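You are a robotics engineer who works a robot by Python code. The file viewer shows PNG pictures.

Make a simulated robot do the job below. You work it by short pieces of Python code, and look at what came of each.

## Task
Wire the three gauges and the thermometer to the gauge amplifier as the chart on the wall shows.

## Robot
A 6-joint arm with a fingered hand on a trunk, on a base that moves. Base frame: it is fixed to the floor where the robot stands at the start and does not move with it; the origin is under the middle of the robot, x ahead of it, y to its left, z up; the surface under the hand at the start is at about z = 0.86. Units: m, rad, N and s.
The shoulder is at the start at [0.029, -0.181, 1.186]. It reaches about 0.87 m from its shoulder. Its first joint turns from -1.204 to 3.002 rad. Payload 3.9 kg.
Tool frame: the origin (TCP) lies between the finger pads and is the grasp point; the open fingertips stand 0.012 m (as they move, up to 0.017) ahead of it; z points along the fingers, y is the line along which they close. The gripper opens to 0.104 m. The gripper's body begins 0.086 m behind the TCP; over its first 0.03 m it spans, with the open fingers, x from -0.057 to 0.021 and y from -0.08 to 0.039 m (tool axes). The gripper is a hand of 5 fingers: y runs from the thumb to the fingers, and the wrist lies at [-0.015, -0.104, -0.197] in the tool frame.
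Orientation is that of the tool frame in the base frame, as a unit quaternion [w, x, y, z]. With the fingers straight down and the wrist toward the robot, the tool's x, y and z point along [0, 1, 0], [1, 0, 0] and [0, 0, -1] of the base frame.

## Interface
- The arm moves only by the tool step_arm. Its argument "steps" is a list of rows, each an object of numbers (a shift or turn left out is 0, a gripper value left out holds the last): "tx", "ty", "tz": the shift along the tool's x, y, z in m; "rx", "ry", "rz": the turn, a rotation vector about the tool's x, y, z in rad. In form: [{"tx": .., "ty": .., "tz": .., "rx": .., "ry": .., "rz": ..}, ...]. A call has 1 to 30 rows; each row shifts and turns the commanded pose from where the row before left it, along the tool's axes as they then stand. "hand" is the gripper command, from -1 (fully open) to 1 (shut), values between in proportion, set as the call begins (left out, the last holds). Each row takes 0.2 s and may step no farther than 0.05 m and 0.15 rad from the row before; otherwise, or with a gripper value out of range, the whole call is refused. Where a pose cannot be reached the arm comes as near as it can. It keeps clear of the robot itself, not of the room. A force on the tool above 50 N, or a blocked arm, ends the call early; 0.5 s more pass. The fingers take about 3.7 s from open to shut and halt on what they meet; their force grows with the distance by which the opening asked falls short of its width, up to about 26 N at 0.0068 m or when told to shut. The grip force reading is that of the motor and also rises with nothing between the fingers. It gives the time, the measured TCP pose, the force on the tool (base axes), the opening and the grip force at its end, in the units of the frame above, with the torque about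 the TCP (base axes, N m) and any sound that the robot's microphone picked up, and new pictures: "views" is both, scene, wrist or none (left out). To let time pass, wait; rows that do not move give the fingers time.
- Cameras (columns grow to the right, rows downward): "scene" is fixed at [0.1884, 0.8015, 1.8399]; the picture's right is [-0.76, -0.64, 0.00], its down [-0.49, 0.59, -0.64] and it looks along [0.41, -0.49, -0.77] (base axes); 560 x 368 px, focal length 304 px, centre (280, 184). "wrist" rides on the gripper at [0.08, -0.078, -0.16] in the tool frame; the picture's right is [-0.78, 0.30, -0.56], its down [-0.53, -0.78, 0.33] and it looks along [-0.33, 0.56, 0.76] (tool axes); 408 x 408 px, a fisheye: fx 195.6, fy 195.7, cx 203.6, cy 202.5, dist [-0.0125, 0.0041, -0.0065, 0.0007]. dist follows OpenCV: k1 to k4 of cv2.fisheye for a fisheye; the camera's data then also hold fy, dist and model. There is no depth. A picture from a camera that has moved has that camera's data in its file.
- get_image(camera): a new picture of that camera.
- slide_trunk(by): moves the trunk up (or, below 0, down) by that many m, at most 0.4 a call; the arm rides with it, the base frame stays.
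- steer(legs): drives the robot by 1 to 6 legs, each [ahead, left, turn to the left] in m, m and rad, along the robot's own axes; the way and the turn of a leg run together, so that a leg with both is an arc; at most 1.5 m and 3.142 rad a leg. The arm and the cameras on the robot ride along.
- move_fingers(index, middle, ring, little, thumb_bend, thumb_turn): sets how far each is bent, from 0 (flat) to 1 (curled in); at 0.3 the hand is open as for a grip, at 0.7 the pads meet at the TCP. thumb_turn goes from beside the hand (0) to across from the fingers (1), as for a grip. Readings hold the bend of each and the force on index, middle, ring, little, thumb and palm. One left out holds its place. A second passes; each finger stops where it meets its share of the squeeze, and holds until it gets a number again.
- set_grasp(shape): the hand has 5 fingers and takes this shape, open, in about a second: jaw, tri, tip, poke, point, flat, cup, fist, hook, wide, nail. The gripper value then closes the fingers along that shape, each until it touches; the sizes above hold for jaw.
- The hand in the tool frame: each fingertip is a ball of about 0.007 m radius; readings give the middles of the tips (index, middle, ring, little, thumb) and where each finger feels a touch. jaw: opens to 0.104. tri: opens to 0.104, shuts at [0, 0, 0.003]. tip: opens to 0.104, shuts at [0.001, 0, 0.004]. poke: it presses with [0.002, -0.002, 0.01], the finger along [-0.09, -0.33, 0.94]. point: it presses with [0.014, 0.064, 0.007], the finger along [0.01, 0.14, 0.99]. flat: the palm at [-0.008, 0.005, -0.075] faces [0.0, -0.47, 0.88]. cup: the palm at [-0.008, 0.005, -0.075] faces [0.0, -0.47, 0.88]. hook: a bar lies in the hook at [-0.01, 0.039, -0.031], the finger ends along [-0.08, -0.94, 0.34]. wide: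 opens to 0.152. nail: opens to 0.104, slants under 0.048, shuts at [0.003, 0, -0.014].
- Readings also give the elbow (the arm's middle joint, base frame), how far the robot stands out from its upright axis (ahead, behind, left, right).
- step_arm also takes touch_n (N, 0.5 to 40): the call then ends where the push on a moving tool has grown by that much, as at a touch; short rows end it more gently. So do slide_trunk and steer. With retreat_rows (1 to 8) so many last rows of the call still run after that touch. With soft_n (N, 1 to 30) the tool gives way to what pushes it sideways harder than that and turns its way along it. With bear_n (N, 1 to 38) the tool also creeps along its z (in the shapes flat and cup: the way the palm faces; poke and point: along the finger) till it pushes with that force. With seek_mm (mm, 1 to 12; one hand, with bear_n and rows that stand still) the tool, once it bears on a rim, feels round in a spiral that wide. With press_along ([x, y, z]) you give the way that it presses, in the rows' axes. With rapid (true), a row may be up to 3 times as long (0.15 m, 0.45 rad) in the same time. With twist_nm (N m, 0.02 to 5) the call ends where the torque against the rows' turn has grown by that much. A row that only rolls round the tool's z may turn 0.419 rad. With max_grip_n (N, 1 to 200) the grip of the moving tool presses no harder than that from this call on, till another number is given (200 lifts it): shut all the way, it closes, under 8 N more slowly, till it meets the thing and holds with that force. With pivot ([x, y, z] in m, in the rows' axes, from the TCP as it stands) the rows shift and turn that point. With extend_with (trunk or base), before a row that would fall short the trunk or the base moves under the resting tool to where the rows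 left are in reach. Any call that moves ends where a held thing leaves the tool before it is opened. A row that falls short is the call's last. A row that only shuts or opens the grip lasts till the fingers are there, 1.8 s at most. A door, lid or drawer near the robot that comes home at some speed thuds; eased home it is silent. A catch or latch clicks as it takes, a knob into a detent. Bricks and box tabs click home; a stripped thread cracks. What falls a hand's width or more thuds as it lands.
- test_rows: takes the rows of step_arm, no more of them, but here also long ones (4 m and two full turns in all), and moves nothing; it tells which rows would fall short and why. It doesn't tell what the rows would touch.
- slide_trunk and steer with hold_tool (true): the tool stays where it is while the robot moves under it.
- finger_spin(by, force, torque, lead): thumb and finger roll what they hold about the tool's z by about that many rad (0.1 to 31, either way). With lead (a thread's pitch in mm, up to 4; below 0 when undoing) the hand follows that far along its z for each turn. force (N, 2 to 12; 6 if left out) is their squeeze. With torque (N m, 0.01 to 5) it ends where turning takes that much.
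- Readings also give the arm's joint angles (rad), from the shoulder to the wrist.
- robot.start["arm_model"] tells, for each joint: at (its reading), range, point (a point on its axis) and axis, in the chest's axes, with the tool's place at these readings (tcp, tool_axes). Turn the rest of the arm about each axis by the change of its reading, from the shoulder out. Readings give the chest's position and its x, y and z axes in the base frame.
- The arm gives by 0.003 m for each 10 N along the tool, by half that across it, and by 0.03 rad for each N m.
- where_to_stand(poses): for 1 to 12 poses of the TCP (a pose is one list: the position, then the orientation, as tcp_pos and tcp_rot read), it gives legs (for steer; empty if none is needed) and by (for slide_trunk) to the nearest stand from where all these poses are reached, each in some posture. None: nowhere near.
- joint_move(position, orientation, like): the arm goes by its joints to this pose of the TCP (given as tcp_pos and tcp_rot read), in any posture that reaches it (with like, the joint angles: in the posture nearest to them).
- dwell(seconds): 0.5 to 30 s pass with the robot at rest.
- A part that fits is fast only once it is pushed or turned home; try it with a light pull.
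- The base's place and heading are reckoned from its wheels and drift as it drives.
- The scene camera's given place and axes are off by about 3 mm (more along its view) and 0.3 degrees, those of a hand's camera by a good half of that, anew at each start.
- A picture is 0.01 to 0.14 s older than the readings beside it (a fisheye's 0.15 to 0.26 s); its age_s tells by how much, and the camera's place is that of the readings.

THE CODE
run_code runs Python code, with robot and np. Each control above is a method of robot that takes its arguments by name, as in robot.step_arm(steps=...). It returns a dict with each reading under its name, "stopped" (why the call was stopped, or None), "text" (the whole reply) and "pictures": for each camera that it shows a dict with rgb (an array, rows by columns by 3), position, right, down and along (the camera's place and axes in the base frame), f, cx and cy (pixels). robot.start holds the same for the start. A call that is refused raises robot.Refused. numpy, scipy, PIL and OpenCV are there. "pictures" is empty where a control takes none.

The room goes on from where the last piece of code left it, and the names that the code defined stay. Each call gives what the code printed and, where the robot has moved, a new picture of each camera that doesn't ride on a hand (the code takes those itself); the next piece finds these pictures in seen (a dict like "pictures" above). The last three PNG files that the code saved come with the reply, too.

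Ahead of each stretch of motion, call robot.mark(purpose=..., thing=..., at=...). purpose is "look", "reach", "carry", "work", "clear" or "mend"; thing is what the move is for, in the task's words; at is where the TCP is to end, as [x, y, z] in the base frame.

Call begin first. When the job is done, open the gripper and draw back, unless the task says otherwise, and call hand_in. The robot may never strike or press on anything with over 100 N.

Request:
begin()

```text
The code runs in /workdir/runs/start0.
t: 0.0
tcp_pos: [0.6095, -0.0278, 1.2724]
tcp_rot: [-0.001, 0.707, 0.707, 0.0]
force: [-0.1, -0.2, -0.8]
wrist_torque: [-0.01, 0.0, 0.03]
opening: 0.1036
finger_force: 0.0
shape: jaw
bend: [0.3, 0.3, 0.3, 0.3, 0.3, 0.97]
finger forces: [0.1, 0.0, 0.1, 0.0, 0.1, 0.1]
fingertips: [[0.0058, 0.0583, 0.0033], [-0.0107, 0.0591, 0.0036], [-0.0278, 0.0582, 0.0], [-0.0431, 0.0572, -0.0195], [-0.0002, -0.0593, 0.0014]]
joint angles: [1.635, -0.41, 0.0, 1.073, -0.272, -2.014, 0.213]
elbow: [0.3301, -0.0457, 1.2127]
trunk travel left (down, up): [-0.292, 0.165]
robot x, y, heading: [-0.0002, -0.0003, 0.0]
stands out: [0.686, 0.292, 0.284, 0.284]
chest position: [-0.0078, -0.0017, 1.1877]
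chest axes: [[0.9972, 0.0001, -0.0751], [0.0, 1.0, 0.0008], [0.0751, -0.0008, 0.9972]]
at 0 s; pictures: scene
```

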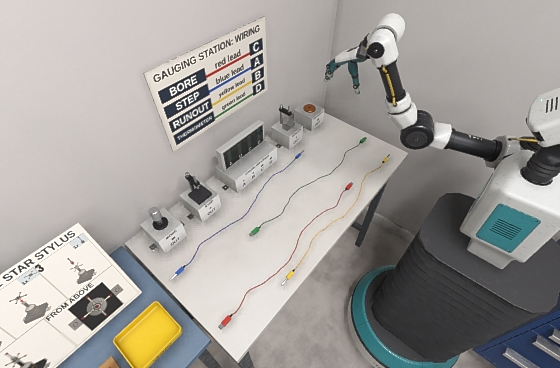

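```python
from PIL import Image
import cv2, json
print(robot.start.keys())
print(robot.start['arm_model'])
s=robot.get_image(camera='scene'); w=robot.get_image(camera='wrist')
print(s['text']); 
S=s['pictures']['scene']; W=w['pictures']['wrist']
print({k:v for k,v in S.items() if k!='rgb'});print({k:v for k,v in W.items() if k!='rgb'})
def save(rgb,name,sc=3,box=None):
    im=Image.fromarray(rgb)
    if box: im=im.crop(box)
    im=im.resize((int(im.width*sc),int(im.height*sc)),Image.LANCZOS); im.save(name)
save(S['rgb'],'s.png',4,(120,0,420,250))
save(S['rgb'],'s2.png',4,(120,120,420,368))
save(W['rgb'],'w.png',3)
```

```text
dict_keys(['stopped', 'text', 't', 'tcp_pos', 'tcp_rot', 'force', 'wrist_torque', 'opening', 'finger_force', 'shape', 'bend', 'finger forces', 'fingertips', 'joint angles', 'elbow', 'trunk travel left (down, up)', 'robot x, y, heading', 'stands out', 'chest position', 'chest axes', 'pictures', 'arm_model'])
{'at': [1.6352, -0.41015, 0.0, 1.07268, -0.27245, -2.01481, 0.21258], 'range': [[-1.15192, 2.96706], [-0.40143, 2.56563], [0.0, 0.0], [0.03491, 2.51327], [-2.86234, 2.86234], [-2.00713, 2.00713], [-3.00197, 3.00197]], 'point': [[0.0372, -0.1106, 0.001], [0.0372, -0.1803, 0.0011], [0.1281, -0.1407, 0.0071], [0.3381, -0.0483, 0.051], [0.3998, -0.0193, 0.1262], [0.4876, -0.0403, 0.3215], [0.5239, -0.0403, 0.2802]], 'axis': [[-0.0001, -1.0, 0.0008], [0.0666, -0.0008, -0.9978], [0.0, 0.0, 0.0], [0.3978, -0.9171, 0.0273], [0.3787, 0.1913, 0.9056], [0.1582, -0.9774, 0.1403], [0.6609, -0.0008, -0.7505]], 'slides': [False, False, False, False, False, False, False], 'tcp': [0.6067, -0.0254, 0.1327], 'tool_axes': [[0.0002, 1.0, -0.0008], [0.9971, -0.0001, 0.0761], [0.0761, -0.0009, -0.9971]]}
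taken
{'position': array([0.1884, 0.8015, 1.8399]), 'right': array([-0.7643, -0.6448,  0.    ]), 'down': array([-0.4947,  0.5864, -0.6414]), 'along': array([ 0.4136, -0.4902, -0.7672]), 'f': 304.2, 'cx': 280.0, 'cy': 184.0, 'age_s': 0.115}
{'position': array([0.5319, 0.0508, 1.4317]), 'right': array([ 0.297 , -0.7758,  0.5566]), 'down': array([-0.7772, -0.5351, -0.3312]), 'along': array([ 0.5548, -0.3342, -0.7619]), 'f': 195.6, 'cx': 203.6, 'cy': 202.5, 'fy': 195.7, 'dist': array([-0.0125,  0.0041, -0.0065,  0.0007]), 'model': 'fisheye', 'age_s': 0.238}
at 0 s; pictures: s.png, s2.png, w.png
```

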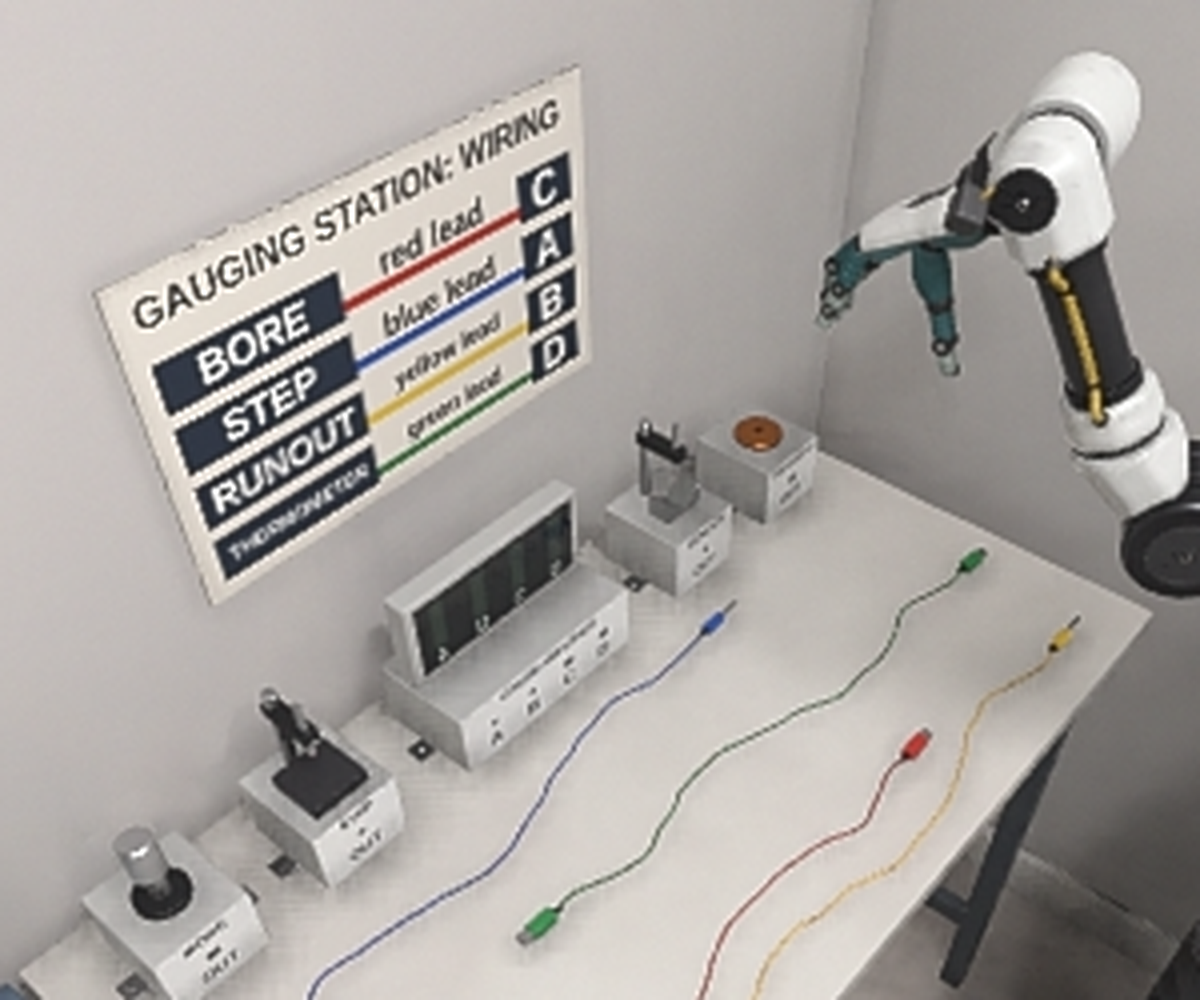

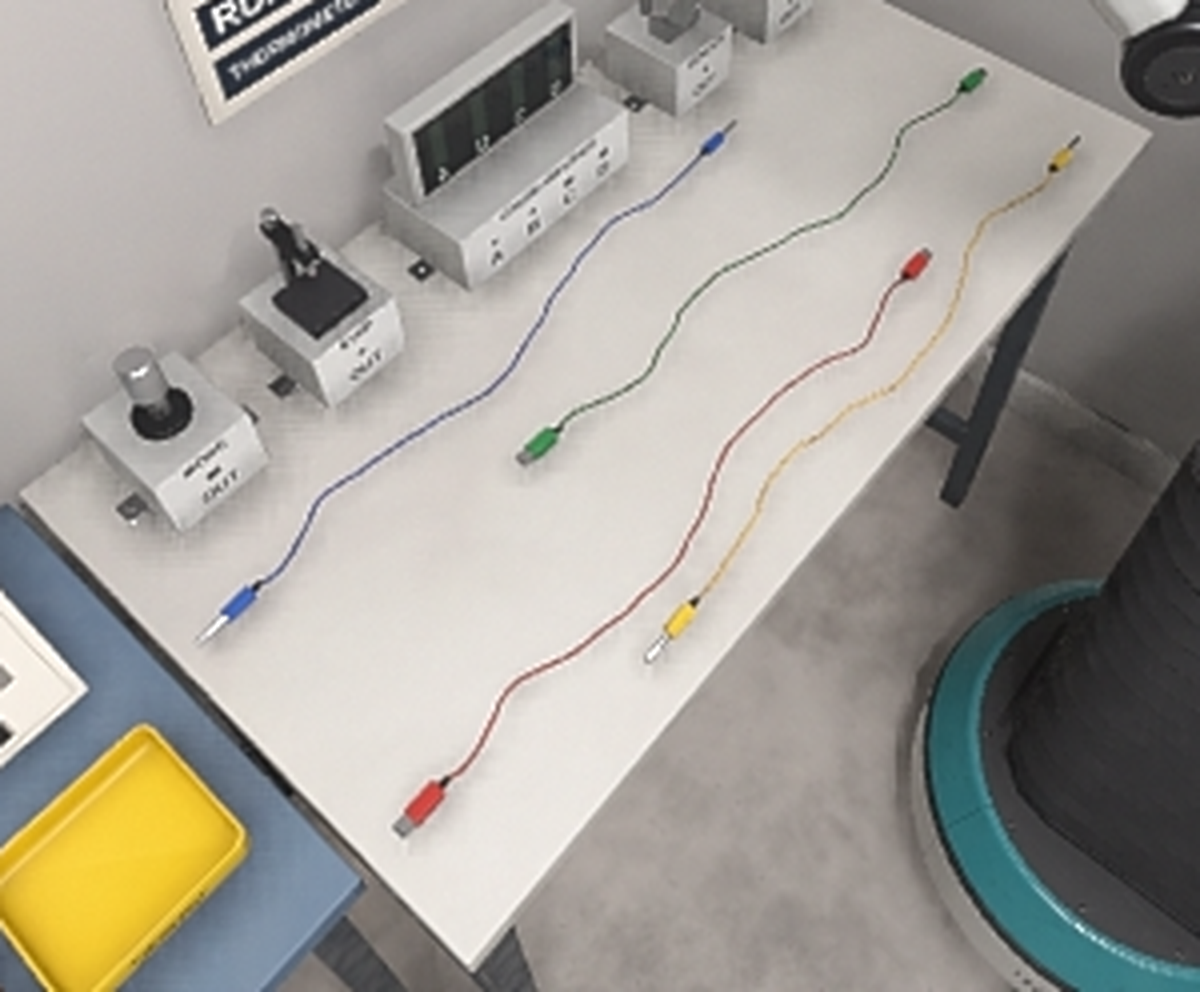

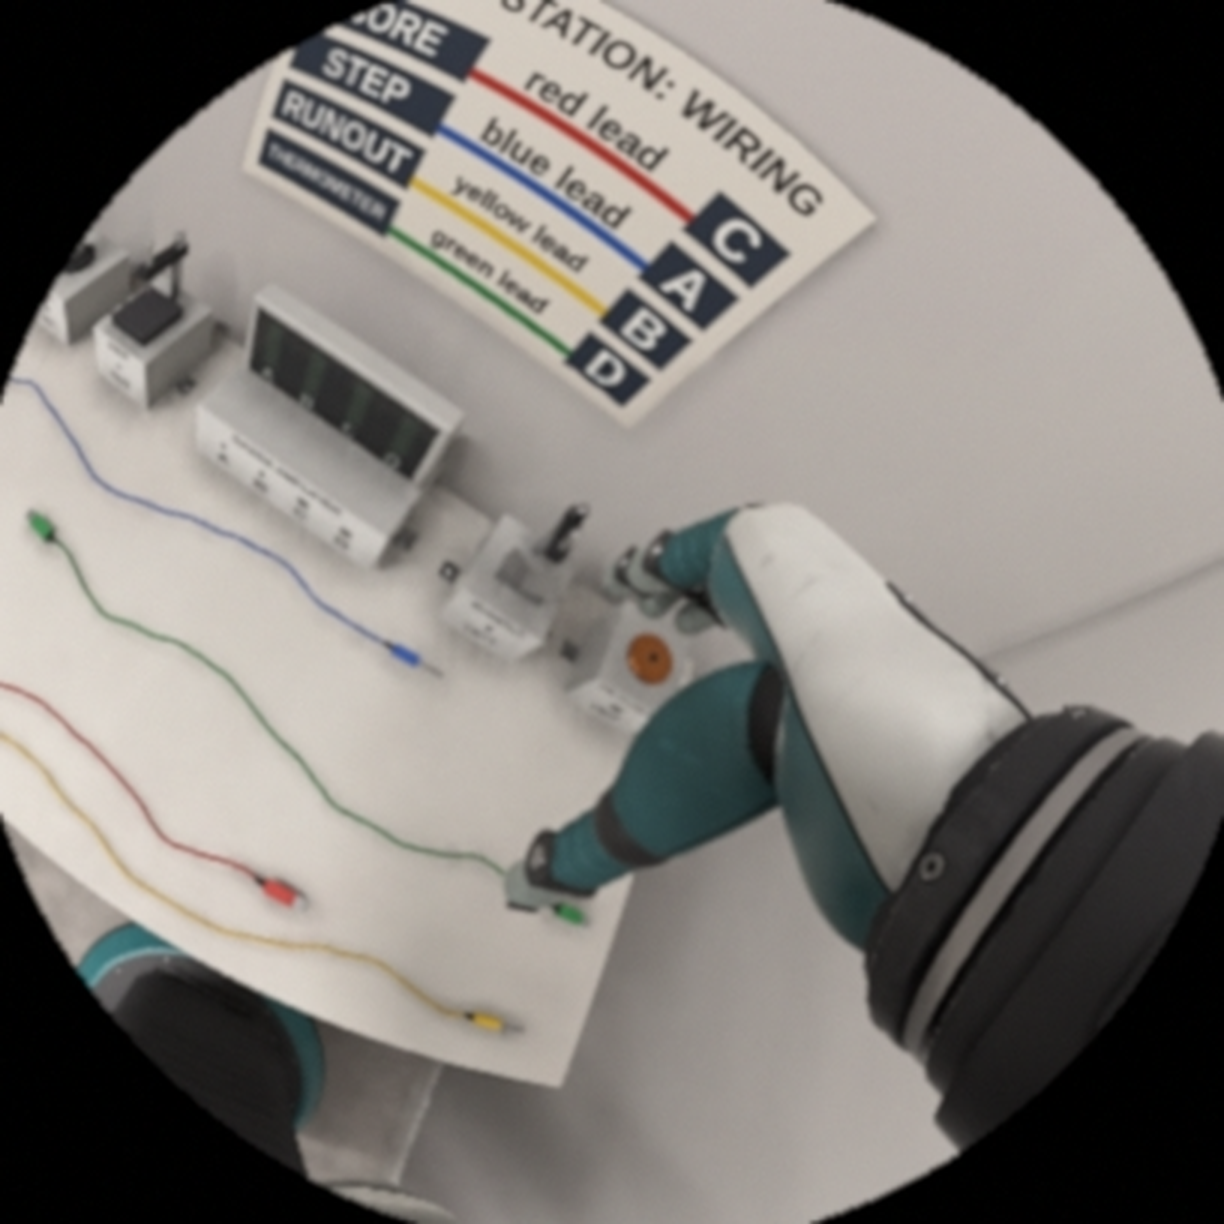

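```python
from scipy.spatial.transform import Rotation as Rot
def avg(cam,n=8):
    ims=[robot.get_image(camera=cam)['pictures'][cam] for i in range(n)]
    P=dict(ims[-1]); a=np.array([i['rgb'].astype(float) for i in ims])
    P['std']=a.std(0).mean(); P['rgbf']=a.mean(0); P['rgb']=a.mean(0).round().astype(np.uint8); return P
def ray(P,u,v):
    if P.get('model')=='fisheye':
        x=(u-P['cx'])/P['f']; y=(v-P['cy'])/P['fy']; td=np.hypot(x,y); k=P['dist']; t=td
        for i in range(20): t=td/(1+k[0]*t**2+k[1]*t**4+k[2]*t**6+k[3]*t**8)
        d=np.array([np.sin(t)*x/max(td,1e-9),np.sin(t)*y/max(td,1e-9),np.cos(t)])
    else:
        d=np.array([(u-P['cx'])/P['f'],(v-P['cy'])/P['f'],1.])
    d=d[0]*P['right']+d[1]*P['down']+d[2]*P['along']; return d/np.linalg.norm(d)
def proj(P,X):
    X=np.asarray(X,float); D=X-P['position']; x=D@P['right'];y=D@P['down'];z=D@P['along']
    if P.get('model')=='fisheye':
        r=np.maximum(np.hypot(x,y),1e-12); t=np.arctan2(r,z);k=P['dist']; td=t*(1+k[0]*t**2+k[1]*t**4+k[2]*t**6+k[3]*t**8)
        return np.stack([P['cx']+P['f']*td*x/r,P['cy']+P['fy']*td*y/r],-1)
    return np.stack([P['cx']+P['f']*x/z,P['cy']+P['f']*y/z],-1)
def hit(P,u,v,val,ax=2):
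    d=ray(P,u,v); return P['position']+d*(val-P['position'][ax])/d[ax]
def tri(obs):
    A=np.zeros((3,3));b=np.zeros(3)
    for P,u,v in obs:
        d=ray(P,u,v);M=np.eye(3)-np.outer(d,d);A+=M;b+=M@P['position']
    X=np.linalg.solve(A,b); return X,[np.round(proj(P,X)-[u,v],2) for P,u,v in obs]
S=avg('scene',12);W=avg('wrist',12);print(S['std'],W['std'])
S0,W0=S,W
def ortho(P,o,ex,ey,w,h,res,name=None):
    # o: top-left; ex right; ey down
    ii,jj=np.meshgrid(np.arange(int(w/res))+.5,np.arange(int(h/res))+.5)
    X=np.asarray(o)+ii[...,None]*res*np.asarray(ex)+jj[...,None]*res*np.asarray(ey)
    uv=proj(P,X).astype(np.float32)
    im=cv2.remap(P['rgb'],uv[...,0],uv[...,1],cv2.INTER_CUBIC)
    if name: Image.fromarray(im).save(name)
    return im
for n,a,b in [('blueR',(713/4+120,622/4),(405/3,655/3)),('redR',(916/4+120,745/4),(280/3,892/3)),('yelR',(1061/4+120,639/4),(487/3,1021/3)),('greenL',(542/4+120,922/4),(41/3,526/3))]:
    print(n,tri([(S,a[0]-.5,a[1]-.5),(W,b[0]-.5,b[1]-.5)]))
save(S['rgb'],'s.png',10,(210,95,330,200))
save(S['rgb'],'s2.png',10,(130,165,250,290))
save(W['rgb'],'w.png',7,(60,120,240,260))
```

```text
0.7201778466870284 4.822694259970867
blueR (array([0.75260069, 0.00095712, 0.87149742]), [array([1.13, 0.68]), array([ 0.54, -1.89])])
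redR (array([0.48423887, 0.00829738, 0.8748365 ]), [array([0.85, 0.07]), array([-0.12, -1.27])])
yelR (array([ 0.44211667, -0.2200803 ,  0.88147635]), [array([ 0.69, -0.17]), array([-0.42, -0.87])])
greenL (array([0.6354965 , 0.40907991, 0.8681943 ]), [array([0.97, 0.59]), array([ 0.45, -1.34])])
at 0 s; pictures: s.png, s2.png, w.png
```

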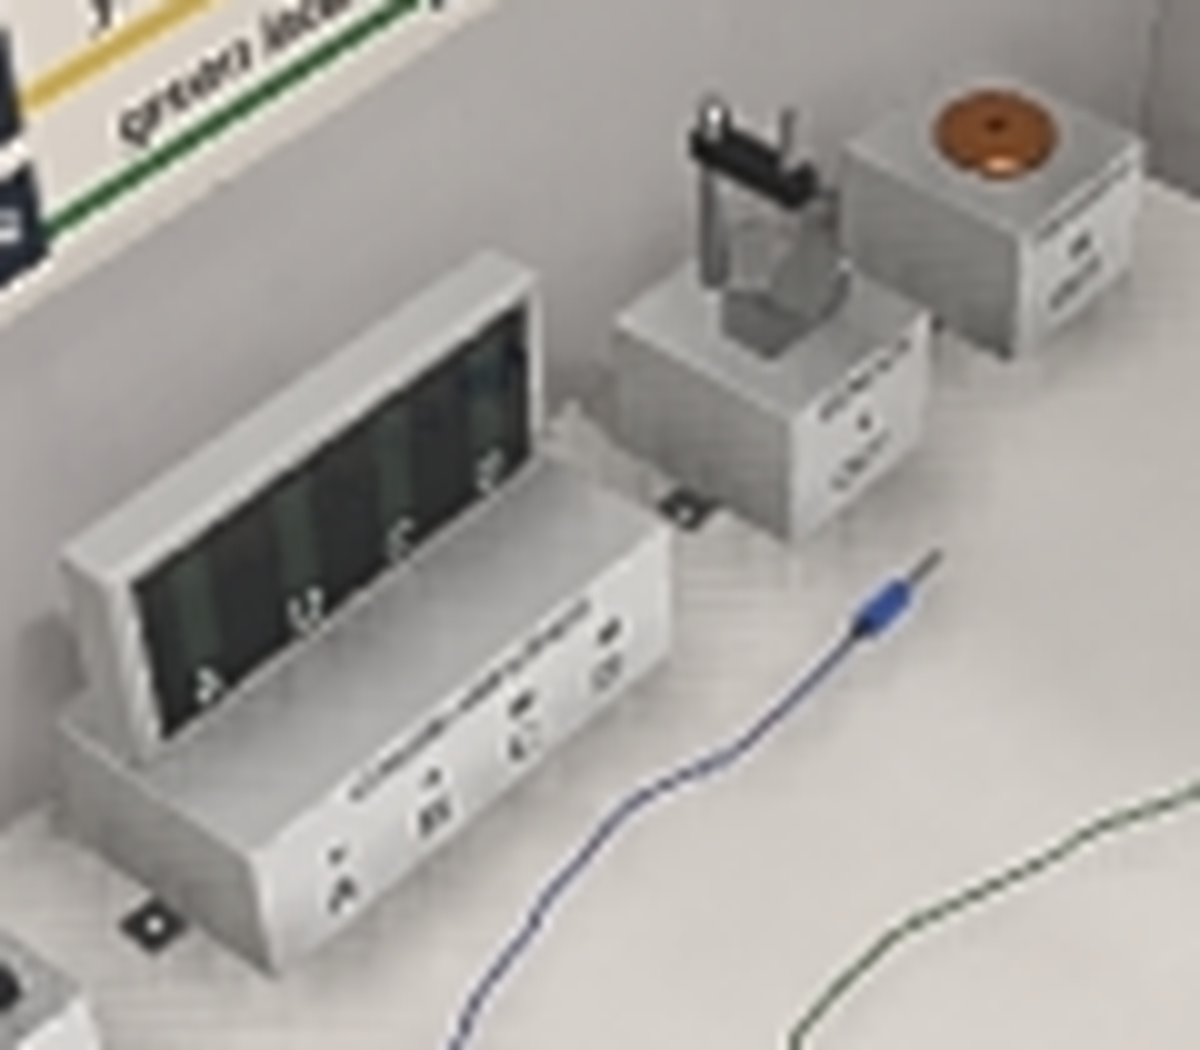

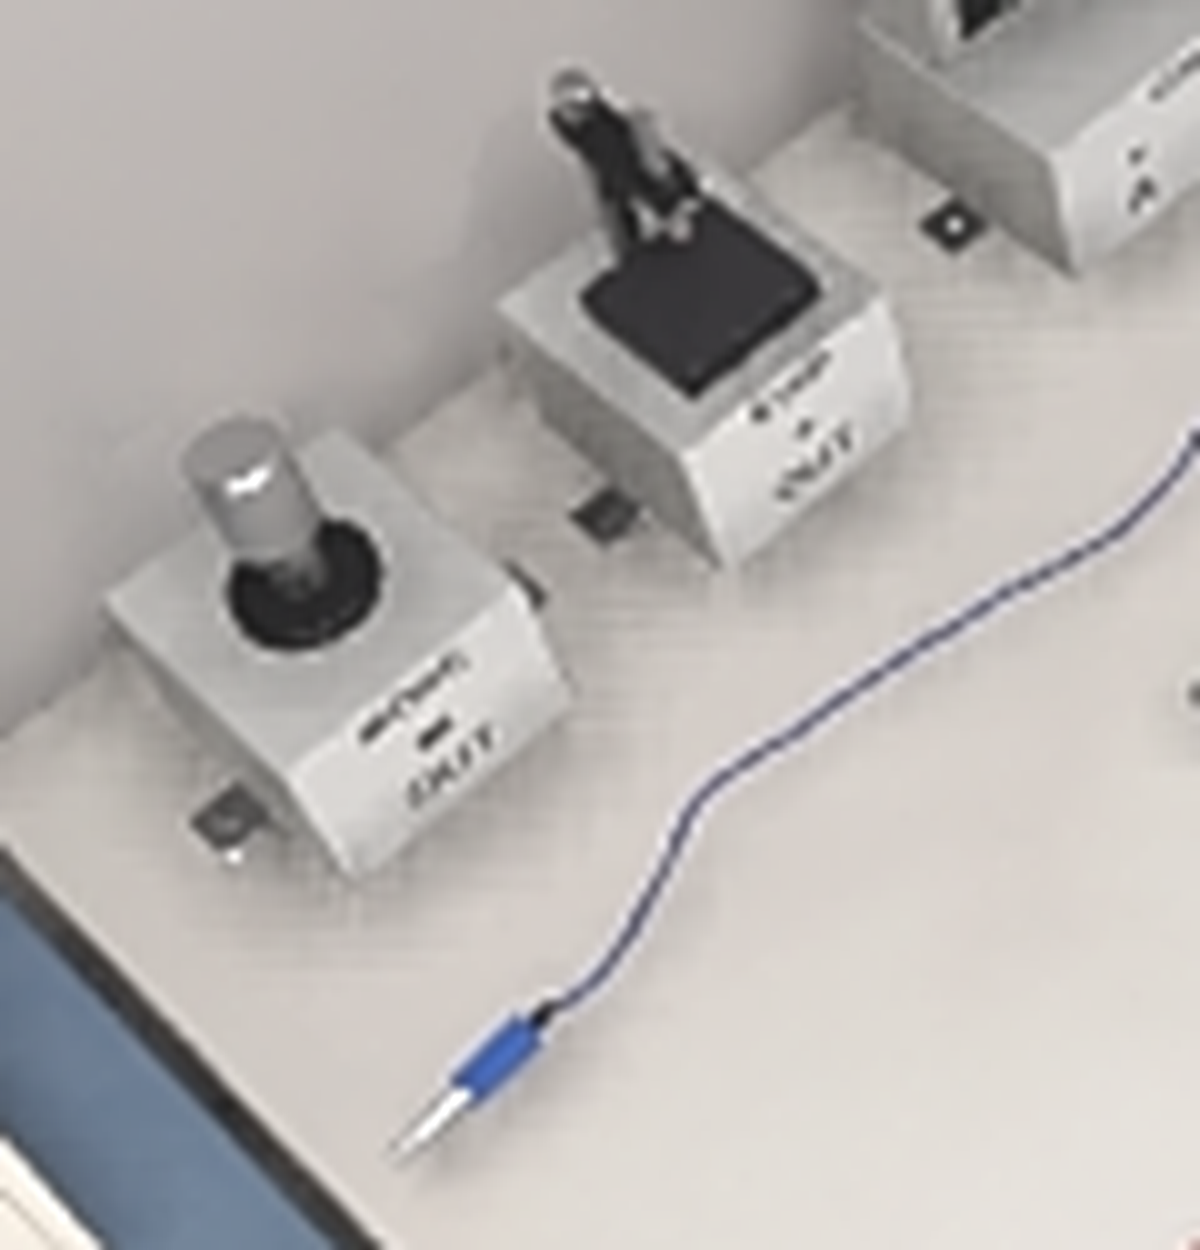

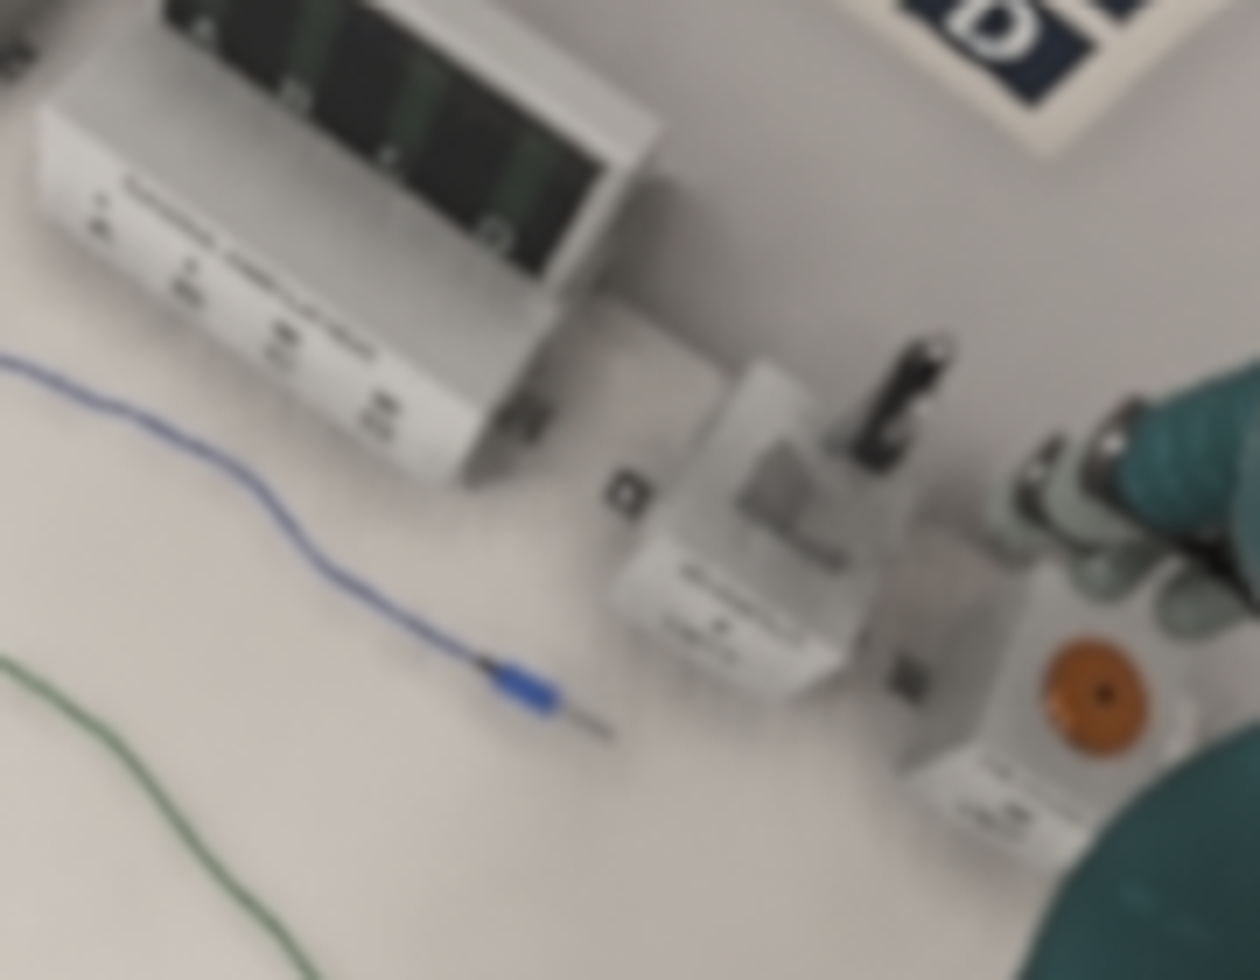

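```python
pairs=[('blueR',(885/10+210,608/10+95),(527/7+60,691/7+120)),('redR',(916/4+120,745/4),(280/3,892/3)),('yelR',(1061/4+120,639/4),(487/3,1021/3)),('greenL',(542/4+120,922/4),(41/3,526/3)),
('A',(338/10+210,855/10+95),(102/7+60,201/7+120)),('B',(432/10+210,777/10+95),(191/7+60,266/7+120)),('C',(521/10+210,704/10+95),(286/7+60,335/7+120)),('D',(610/10+210,632/10+95),(387/7+60,404/7+120)),
('RUN',(865/10+210,420/10+95),(720/7+60,626/7+120)),('TH',(1082/10+210,243/10+95),(1017/7+60,811/7+120)),('screw',(685/10+210,512/10+95),(627/7+60,494/7+120)),('disc',(997/10+210,124/10+95),(1104/7+60,694/7+120))]
for o1,o2 in [(0,0),(0,.5),(.5,.5)]:
  print(o1,o2)
  for n,a,b in pairs:
    X,e=tri([(S,a[0]-o1,a[1]-o1),(W,b[0]-o2,b[1]-o2)]);print(n,X.round(4),e)
S0['cx']=279.5;S0['cy']=183.5
im=ortho(S0,[1.0,0.85,0.865],[0,-1,0],[-1,0,0],1.25,0.7,0.001)
im=im.copy()
for y in np.arange(-.4,.86,.1):
    c=int((0.85-y)*1000);cv2.line(im,(c,0),(c,15),(255,0,0),1);cv2.putText(im,'%.1f'%y,(c,28),0,.4,(255,0,0))
for x in np.arange(.3,1,.1):
    c=int((1-x)*1000);cv2.line(im,(0,c),(15,c),(255,0,0),1);cv2.putText(im,'%.1f'%x,(18,c),0,.4,(255,0,0))
Image.fromarray(im).save('o.png')
```

```text
0 0
blueR [ 0.753  -0.0035  0.8638] [array([0.85, 0.52]), array([ 0.41, -1.42])]
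redR [0.4829 0.006  0.8706] [array([0.75, 0.07]), array([-0.11, -1.11])]
yelR [ 0.4403 -0.2247  0.8761] [array([ 0.74, -0.18]), array([-0.45, -0.92])]
greenL [0.6352 0.4081 0.8646] [array([0.77, 0.47]), array([ 0.36, -1.06])]
A [0.8158 0.2814 0.8984] [array([0.73, 0.67]), array([ 0.6 , -1.19])]
B [0.8151 0.2263 0.8994] [array([0.76, 0.68]), array([ 0.62, -1.26])]
C [0.815  0.1713 0.8987] [array([0.81, 0.71]), array([ 0.65, -1.38])]
D [0.814  0.1155 0.9001] [array([0.72, 0.62]), array([ 0.58, -1.25])]
RUN [ 0.812  -0.061   0.9032] [array([0.78, 0.6 ]), array([ 0.53, -1.37])]
TH [ 0.8103 -0.2291  0.9052] [array([0.7 , 0.45]), array([ 0.33, -1.17])]
screw [ 8.701e-01 -3.000e-04  8.540e-01] [array([0.65, 0.59]), array([ 0.52, -1.11])]
disc [ 0.8693 -0.2341  0.9432] [array([0.64, 0.62]), array([ 0.55, -1.16])]
0 0.5
blueR [ 0.7519 -0.0013  0.8665] [array([0.76, 0.46]), array([ 0.37, -1.26])]
redR [0.483  0.0075 0.872 ] [array([0.58, 0.05]), array([-0.08, -0.87])]
yelR [ 0.4407 -0.223   0.8767] [array([ 0.51, -0.12]), array([-0.31, -0.64])]
greenL [0.6345 0.4092 0.8671] [array([0.68, 0.42]), array([ 0.32, -0.94])]
A [0.8145 0.2828 0.9009] [array([0.67, 0.62]), array([ 0.56, -1.09])]
B [0.8138 0.2278 0.9019] [array([0.7 , 0.63]), array([ 0.58, -1.17])]
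C [0.8137 0.1729 0.9012] [array([0.75, 0.66]), array([ 0.61, -1.28])]
D [0.8127 0.1173 0.9026] [array([0.65, 0.57]), array([ 0.53, -1.15])]
RUN [ 0.8105 -0.0583  0.9062] [array([0.7 , 0.55]), array([ 0.49, -1.25])]
TH [ 0.8081 -0.2245  0.9094] [array([0.6 , 0.39]), array([ 0.29, -1.02])]
screw [0.8683 0.0023 0.8573] [array([0.59, 0.54]), array([ 0.47, -1.  ])]
disc [ 0.8663 -0.229   0.9477] [array([0.58, 0.57]), array([ 0.51, -1.07])]
0.5 0.5
blueR [ 7.528e-01 -8.000e-04  8.685e-01] [array([1.06, 0.63]), array([ 0.5 , -1.76])]
redR [0.4842 0.0083 0.8748] [array([0.85, 0.07]), array([-0.12, -1.27])]
yelR [ 0.4421 -0.2201  0.8815] [array([ 0.69, -0.17]), array([-0.42, -0.87])]
greenL [0.6355 0.4091 0.8682] [array([0.97, 0.59]), array([ 0.45, -1.34])]
A [0.8156 0.2829 0.9019] [array([0.94, 0.86]), array([ 0.76, -1.52])]
B [0.8149 0.2279 0.9028] [array([0.96, 0.86]), array([ 0.79, -1.61])]
C [0.8148 0.173  0.9022] [array([1.01, 0.89]), array([ 0.82, -1.73])]
D [0.8138 0.1175 0.9037] [array([0.92, 0.8 ]), array([ 0.74, -1.61])]
RUN [ 0.8115 -0.0578  0.9077] [array([0.99, 0.76]), array([ 0.67, -1.74])]
TH [ 0.8086 -0.223   0.912 ] [array([0.9 , 0.57]), array([ 0.43, -1.51])]
screw [0.8695 0.0026 0.8585] [array([0.85, 0.77]), array([ 0.67, -1.45])]
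disc [ 0.8675 -0.2285  0.9489] [array([0.84, 0.81]), array([ 0.73, -1.53])]
at 0 s; pictures: o.png
```

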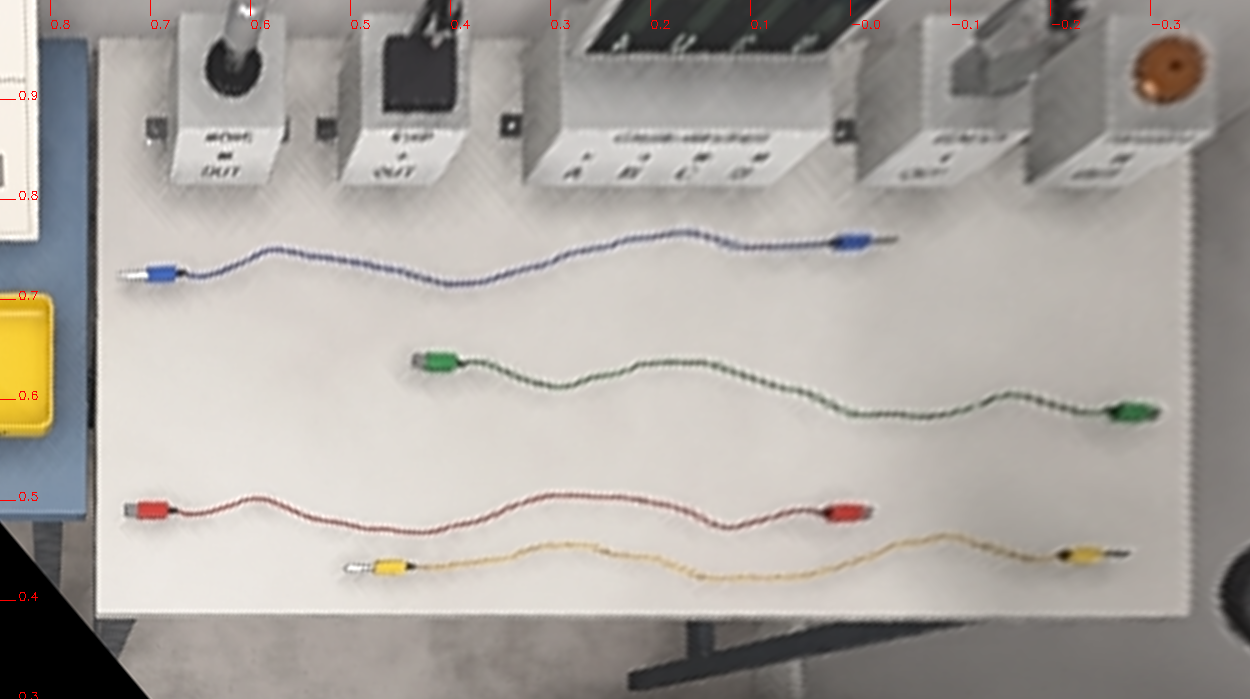

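```python
def sp(u,v,sc,ox,oy): return (u/sc+ox-.5,v/sc+oy-.5)
for n,a,b in [('chartTR',sp(580,66,4,120,0),sp(876,217,3,0,0)),('chartBR',sp(592,358,4,120,0),sp(630,428,3,0,0)),('chartBL',sp(215,603,4,120,0),sp(245,168,3,0,0)),
 ('dispTopFrontR',sp(540,275,10,210,95),sp(625,165,7,60,120)),('dispTopBackR',sp(492,248,10,210,95),sp(660,125,7,60,120)),('ampTopFL',sp(255,852,10,210,95),sp(42,107,7,60,120)),('ampTopFR',sp(672,522,10,210,95),sp(487,420,7,60,120)),
 ('runpost',sp(713,110,10,210,95),sp(935,350,7,60,120)),('steppost',sp(572,88,10,130,165),sp(182,237,3,0,0))]:
    X,e=tri([(S0,*a),(W0,*b)]);print(n,X.round(3),e)
print('corner',hit(S0,*sp(875,0,4,120,0),0.98,0),hit(S0,*sp(820,440,4,120,0),0.98,0))
print('skirt',hit(S0,*sp(1000,880,4,120,0),0,2),hit(S0,*sp(1150,965,4,120,0),0,2))
save(S0['rgb'],'s.png',4,(300,100,560,368))
im=[]
for c in [(0.725,0.70),(0.757,-0.01),(0.637,0.415),(0.587,-0.285),(0.489,0.70),(0.487,0.003),(0.432,0.47),(0.445,-0.24)]:
    im.append(ortho(S0,[c[0]+.03,c[1]+.06,0.865],[0,-1,0],[-1,0,0],.12,.06,0.0002))
Image.fromarray(np.vstack([np.hstack(im[i:i+2]) for i in range(0,8,2)])).save('o.png')
save(S0['rgb'],'s2.png',10,(310,5,430,115))
```

```text
chartTR [ 0.98  -0.052  1.386] [array([-0.09,  0.28]), array([ 0.39, -0.07])]
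chartBR [ 0.975 -0.052  1.088] [array([0.28, 0.79]), array([ 0.89, -0.81])]
chartBL [0.977 0.448 1.088] [array([0.39, 0.66]), array([ 0.58, -0.66])]
dispTopFrontR [0.877 0.084 1.042] [array([0.48, 0.7 ]), array([ 0.78, -1.07])]
dispTopBackR [0.905 0.083 1.041] [array([0.44, 0.71]), array([ 0.78, -1.  ])]
ampTopFL [0.816 0.322 0.936] [array([0.8 , 0.78]), array([ 0.71, -1.31])]
ampTopFR [0.814 0.075 0.937] [array([0.54, 0.5 ]), array([ 0.48, -1.  ])]
runpost [ 0.904 -0.06   1.03 ] [array([0.54, 0.87]), array([ 0.94, -1.23])]
steppost [0.909 0.46  1.025] [array([0.55, 0.73]), array([ 0.63, -0.86])]
corner [ 0.98       -0.55619781  1.30876691] [ 0.98       -0.56817873  0.69039158]
skirt [ 0.46976557 -0.53312893  0.        ] [ 0.18872217 -0.54560986  0.        ]
at 0 s; pictures: s.png, o.png, s2.png
```

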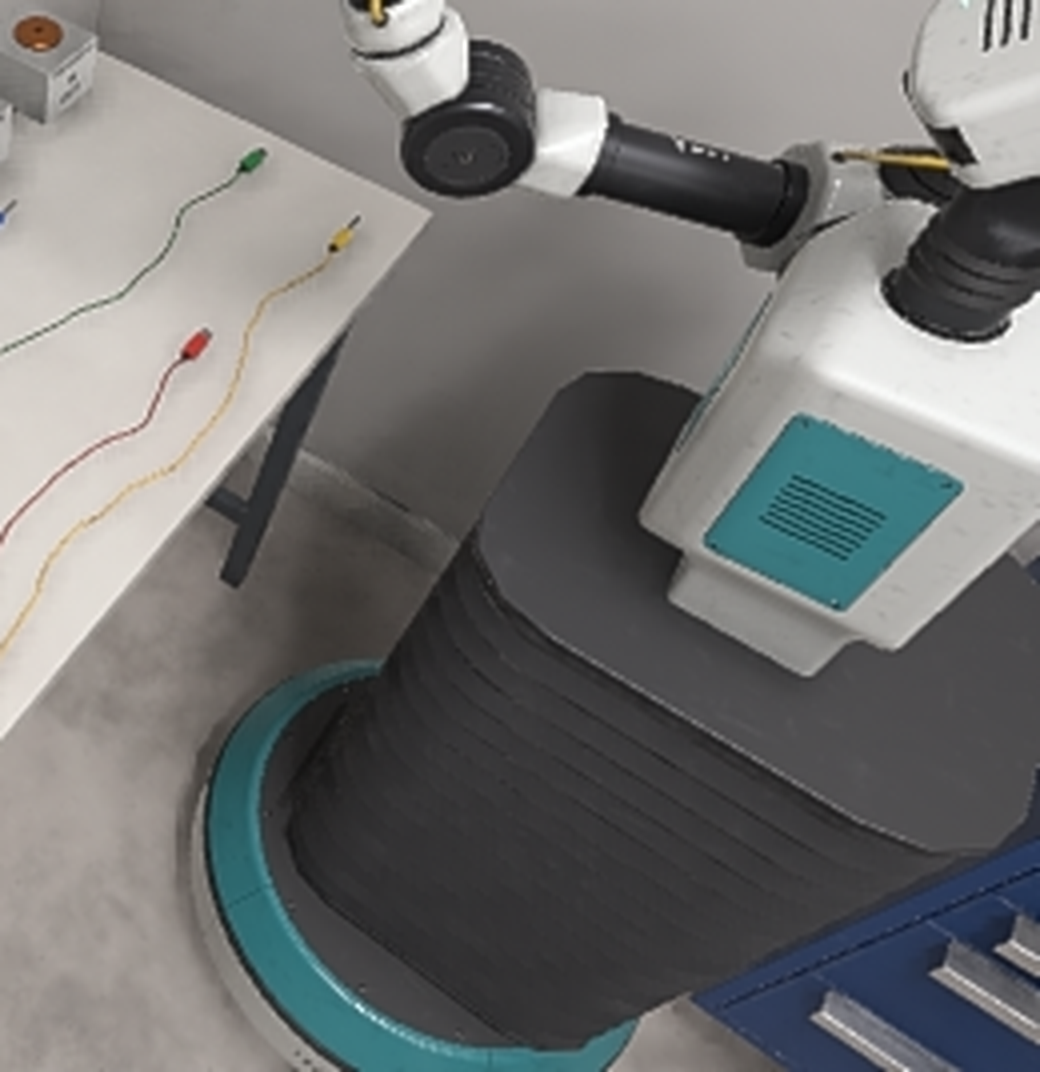

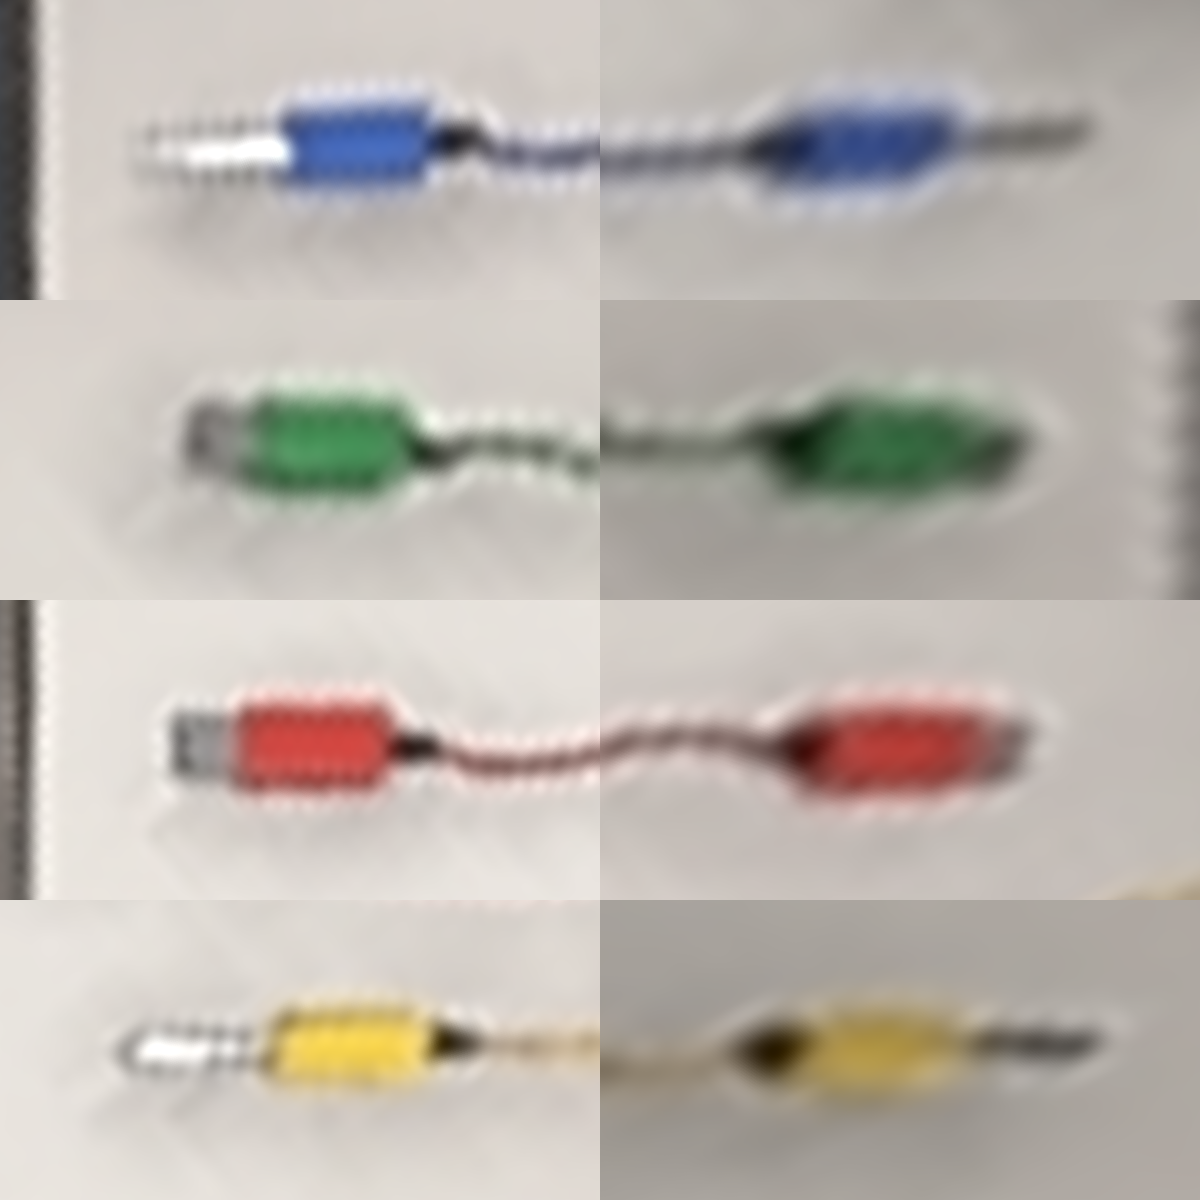

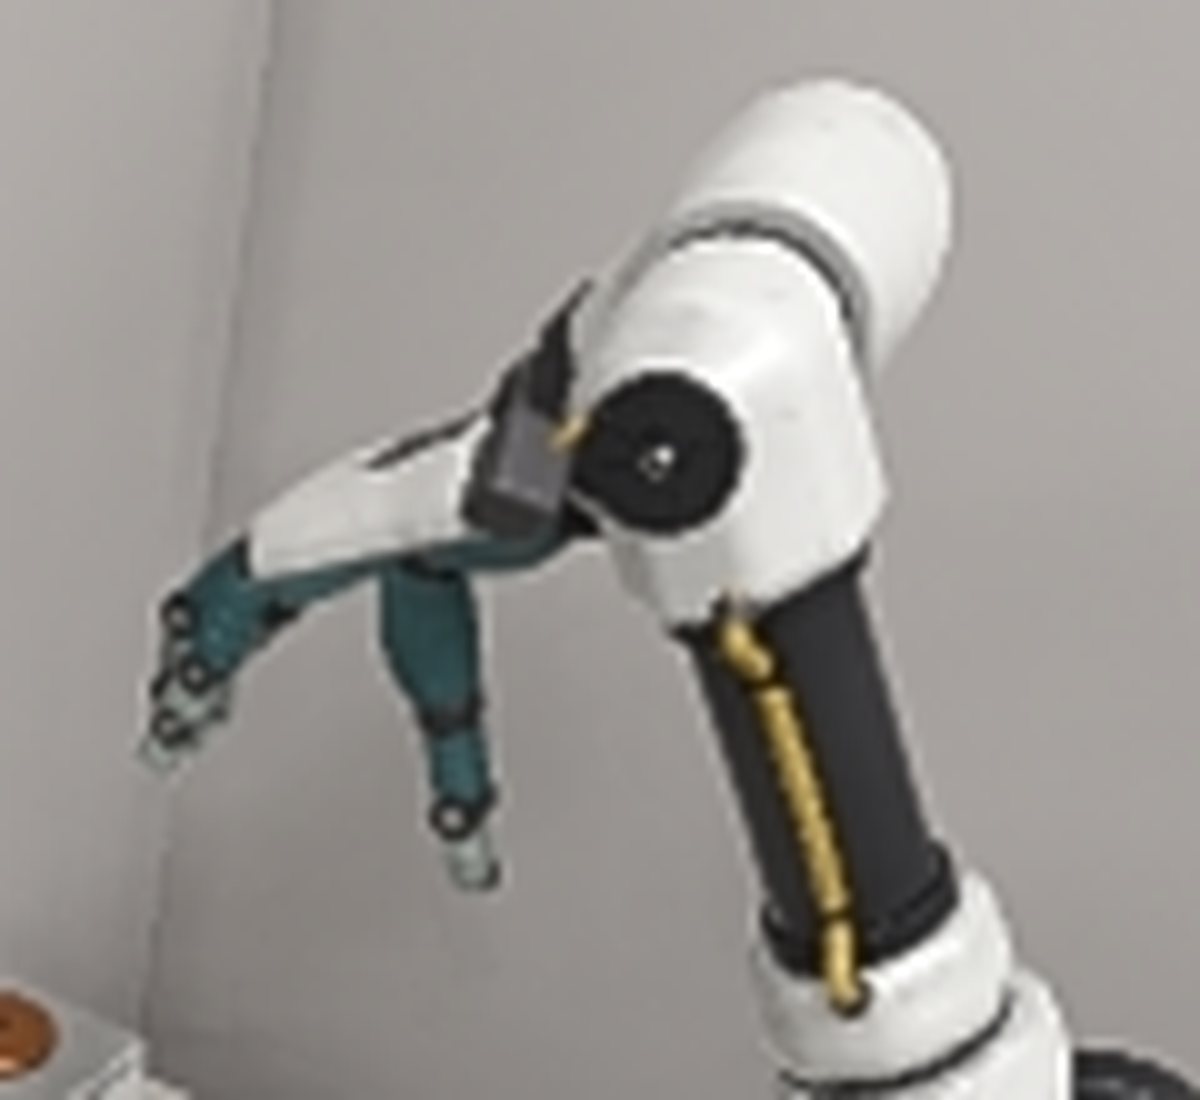

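```python
from scipy.optimize import least_squares
np.set_printoptions(precision=4,suppress=True,linewidth=160)
AM=robot.start['arm_model'];q0=np.array(AM['at']);PT=np.array(AM['point']);AX=np.array(AM['axis']);RG=np.array(AM['range'])
J=[0,1,3,4,5,6]
def rv(v):
    return cv2.Rodrigues(np.asarray(v,float))[0]
def fk(q):
    R=np.eye(3);t=np.zeros(3);pts={}
    for i in J:
        pts[i]=R@PT[i]+t
        Ri=rv(AX[i]/np.linalg.norm(AX[i])*(q[i]-q0[i]));ti=PT[i]-Ri@PT[i]
        t=R@ti+t;R=R@Ri
    return R@np.array(AM['tcp'])+t,R@np.array(AM['tool_axes']).T,pts
C0=np.array(robot.start['chest position']);CR0=np.array(robot.start['chest axes']).T
def chest(bx,by,h,dz):
    Rz=rv([0,0,h]);return Rz@C0+[bx,by,dz],Rz@CR0
def ik(p,R,ch,qi):
    c,CR=ch;pl=CR.T@(np.array(p)-c);Rl=CR.T@R
    def f(x):
        q=np.zeros(7);q[J]=x;a,b,_=fk(q);return np.r_[a-pl,0.2*cv2.Rodrigues(b@Rl.T)[0].ravel()]
    r=least_squares(f,np.clip(np.array(qi)[J],RG[J,0]+1e-3,RG[J,1]-1e-3),bounds=(RG[J,0],RG[J,1]),max_nfev=40)
    q=np.zeros(7);q[J]=r.x;pts=fk(q)[2]
    return q,np.linalg.norm(r.fun),{k:CR@v+c for k,v in pts.items()}
def marg(q): return np.min(np.minimum(q[J]-RG[J,0],RG[J,1]-q[J]))
def Rtool(psi,th,opt=1):
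    # plug heading psi (deg), fingers leaning toward the plug's nose by th (deg); opt 1: plug along +x of tool, -1: along -x
    psi=np.radians(psi);th=np.radians(th);d=np.array([np.cos(psi),np.sin(psi),0]);u=np.array([0,0,1.])
    z=np.sin(th)*d-np.cos(th)*u;x=opt*(np.cos(th)*d+np.sin(th)*u);return np.c_[x,np.cross(z,x),z]
def iks(p,R,ch):
    out=[]
    for a,b,c in [(0,-1,0),(1.5,-1,-1.5),(-1.5,-1,1.5),(1.5,-1,1.5),(-1.5,-1,-1.5),(1.5,1,-1.5),(-1.5,1,1.5),(2,1,2),(-2,1,-2)]:
        q,e,pts=ik(p,R,ch,[.7,.2,0,1.,a,b,c])
        if e<1e-3 and not any(np.abs(q-o[0]).max()<.05 for o in out): out.append((q,pts))
    return out
for name,p,psi,opt,b in [('ins1',[.79,.28,.9],0,1,(.05,.5)),('ins-1',[.79,.28,.9],0,-1,(.05,.3)),('pickL',[.725,.69,.865],90,1,(.05,.6)),('pickR1',[.755,0,.865],-90,1,(.08,.25)),('pickR-1',[.755,0,.865],-90,-1,(.05,.3)),('redR1',[.487,0,.865],-90,1,(.05,.3)),('redR-1',[.487,0,.865],-90,-1,(.05,.3)),('redL',[.487,.7,.865],90,1,(.05,.7))]:
  for th in [0,30]:
    print(name,th)
    for q,pts in iks(p,Rtool(psi,th,opt),chest(*b,0,.1)): print('   ',q.round(2),'m',marg(q).round(2),'elb',pts[3].round(2),'wr',pts[5].round(2))
```

```text
ins1 0
ins1 30
    [ 1.1  -0.03  0.    0.52  2.39  1.16 -1.2 ] m 0.37 elb [0.38 0.33 1.14] wr [0.68 0.38 1.06]
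ins-1 0
ins-1 30
pickL 0
    [ 1.05 -0.33  0.    0.48  2.72  0.86 -2.75] m 0.07 elb [0.35 0.53 1.13] wr [0.62 0.68 1.06]
pickL 30
    [ 0.86 -0.38  0.    0.7   0.04 -0.76  0.33] m 0.02 elb [0.32 0.54 1.09] wr [0.62 0.58 1.03]
pickR1 0
pickR1 30
pickR-1 0
    [ 0.98  0.12  0.    0.63  0.15 -0.9  -0.13] m 0.52 elb [0.36 0.08 1.11] wr [ 0.65 -0.02  1.06]
    [ 1.    0.31  0.    0.47 -2.72  0.81  2.75] m 0.14 elb [0.35 0.02 1.12] wr [ 0.65 -0.01  1.06]
pickR-1 30
    [ 0.94 -0.03  0.    0.52 -0.65 -0.78  0.16] m 0.37 elb [0.35 0.13 1.09] wr [0.65 0.09 1.04]
    [0.91 0.15 0.   0.77 2.81 0.9  3.  ] m 0.01 elb [0.34 0.07 1.09] wr [0.65 0.09 1.04]
redR1 0
redR1 30
redR-1 0
    [-0.01  0.34  0.    2.05  0.26 -1.31  0.16] m 0.46 elb [0.08 0.01 0.97] wr [ 0.38 -0.02  1.06]
    [ 0.    0.79  0.    1.86 -2.49  1.07 -2.91] m 0.09 elb [ 0.09 -0.12  1.05] wr [ 0.38 -0.01  1.06]
redR-1 30
    [ 0.03 -0.09  0.    1.93 -0.52 -1.19 -0.2 ] m 0.31 elb [0.09 0.15 0.96] wr [0.38 0.09 1.04]
redL 0
redL 30
at 0 s; pictures: none, as the robot has not moved
```

```python
for z in [.75,.8,.85,.9]:
    print(z,[hit(S0,*sp(u,v,4,300,100),z)[:2].round(3) for u,v in [(480,520),(550,395),(500,590),(630,372),(915,845),(1010,845)]])
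print('leg R',hit(S0,*sp(232,585,4,300,100),0))
print('leg L',[hit(S0,*sp(510,950,4,120,120),z).round(3) for z in (.7,.75,.8)])
print('cab',[hit(S0,*sp(695,1000,4,300,100),z).round(3) for z in (0,.05,.1)])
save(S0['rgb'],'s.png',3,(100,200,560,368))
def quat(R):
    x,y,z,w=Rot.from_matrix(R).as_quat();return [w,x,y,z]
def Rq(q): return Rot.from_quat([q[1],q[2],q[3],q[0]]).as_matrix()
PL={'blueL':([.725,.688],90,.46),'blueR':([.757,-.002],-90,.283),'greenL':([.637,.409],90,.118),'greenR':([.587,-.281],-90,-.228),'redL':([.489,.697],90,.63),'redR':([.487,.004],-90,.173),'yelL':([.432,.46],90,.228),'yelR':([.445,-.233],-90,-.06)}
for k,(p,psi,sy) in PL.items():
    r=robot.where_to_stand(poses=[[*p,.868,*quat(Rtool(psi,35))],[.80,sy,.905,*quat(Rtool(0,35))]])
    print(k,r['text'])
```

```text
0.75 [array([ 0.172, -0.079]), array([ 0.18 , -0.285]), array([ 0.123, -0.015]), array([ 0.123, -0.376]), array([-0.252, -0.011]), array([-0.315, -0.064])]
0.8 [array([ 0.173, -0.039]), array([ 0.18 , -0.235]), array([0.126, 0.022]), array([ 0.126, -0.322]), array([-0.232,  0.026]), array([-0.292, -0.025])]
0.85 [array([0.174, 0.002]), array([ 0.181, -0.185]), array([0.129, 0.06 ]), array([ 0.129, -0.268]), array([-0.211,  0.063]), array([-0.269,  0.015])]
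0.9 [array([0.174, 0.042]), array([ 0.181, -0.135]), array([0.132, 0.097]), array([ 0.132, -0.214]), array([-0.191,  0.101]), array([-0.245,  0.055])]
leg R [ 0.4268 -0.2952  0.    ]
leg L [array([0.403, 0.714, 0.7  ]), array([0.393, 0.718, 0.75 ]), array([0.384, 0.722, 0.8  ])]
cab [array([-0.377, -0.155,  0.   ]), array([-0.361, -0.129,  0.05 ]), array([-0.346, -0.103,  0.1  ])]
blueL legs: [[0.075, 0.45, 0.0], [0.0, 0.0, 0.524]]
by: -0.1
blueR legs: [[0.225, 0.3, 0.0], [0.0, 0.0, 0.524]]
by: -0.1
greenL legs: [[0.15, 0.3, 0.0], [0.0, 0.0, 0.262]]
by: 0.0
greenR legs: [[0.075, 0.075, 0.0], [0.0, 0.0, 0.262]]
by: -0.1
redL legs: [[0.075, 0.75, 0.0], [0.0, 0.0, 0.262]]
by: -0.1
redR legs: [[0.075, 0.3, 0.0], [0.0, 0.0, 0.262]]
by: -0.1
yelL legs: [[0.15, 0.525, 0.0]]
by: 0.0
yelR legs: [[0.075, 0.075, 0.0], [0.0, 0.0, 0.262]]
by: -0.1
at 0 s; pictures: scene, s.png
```

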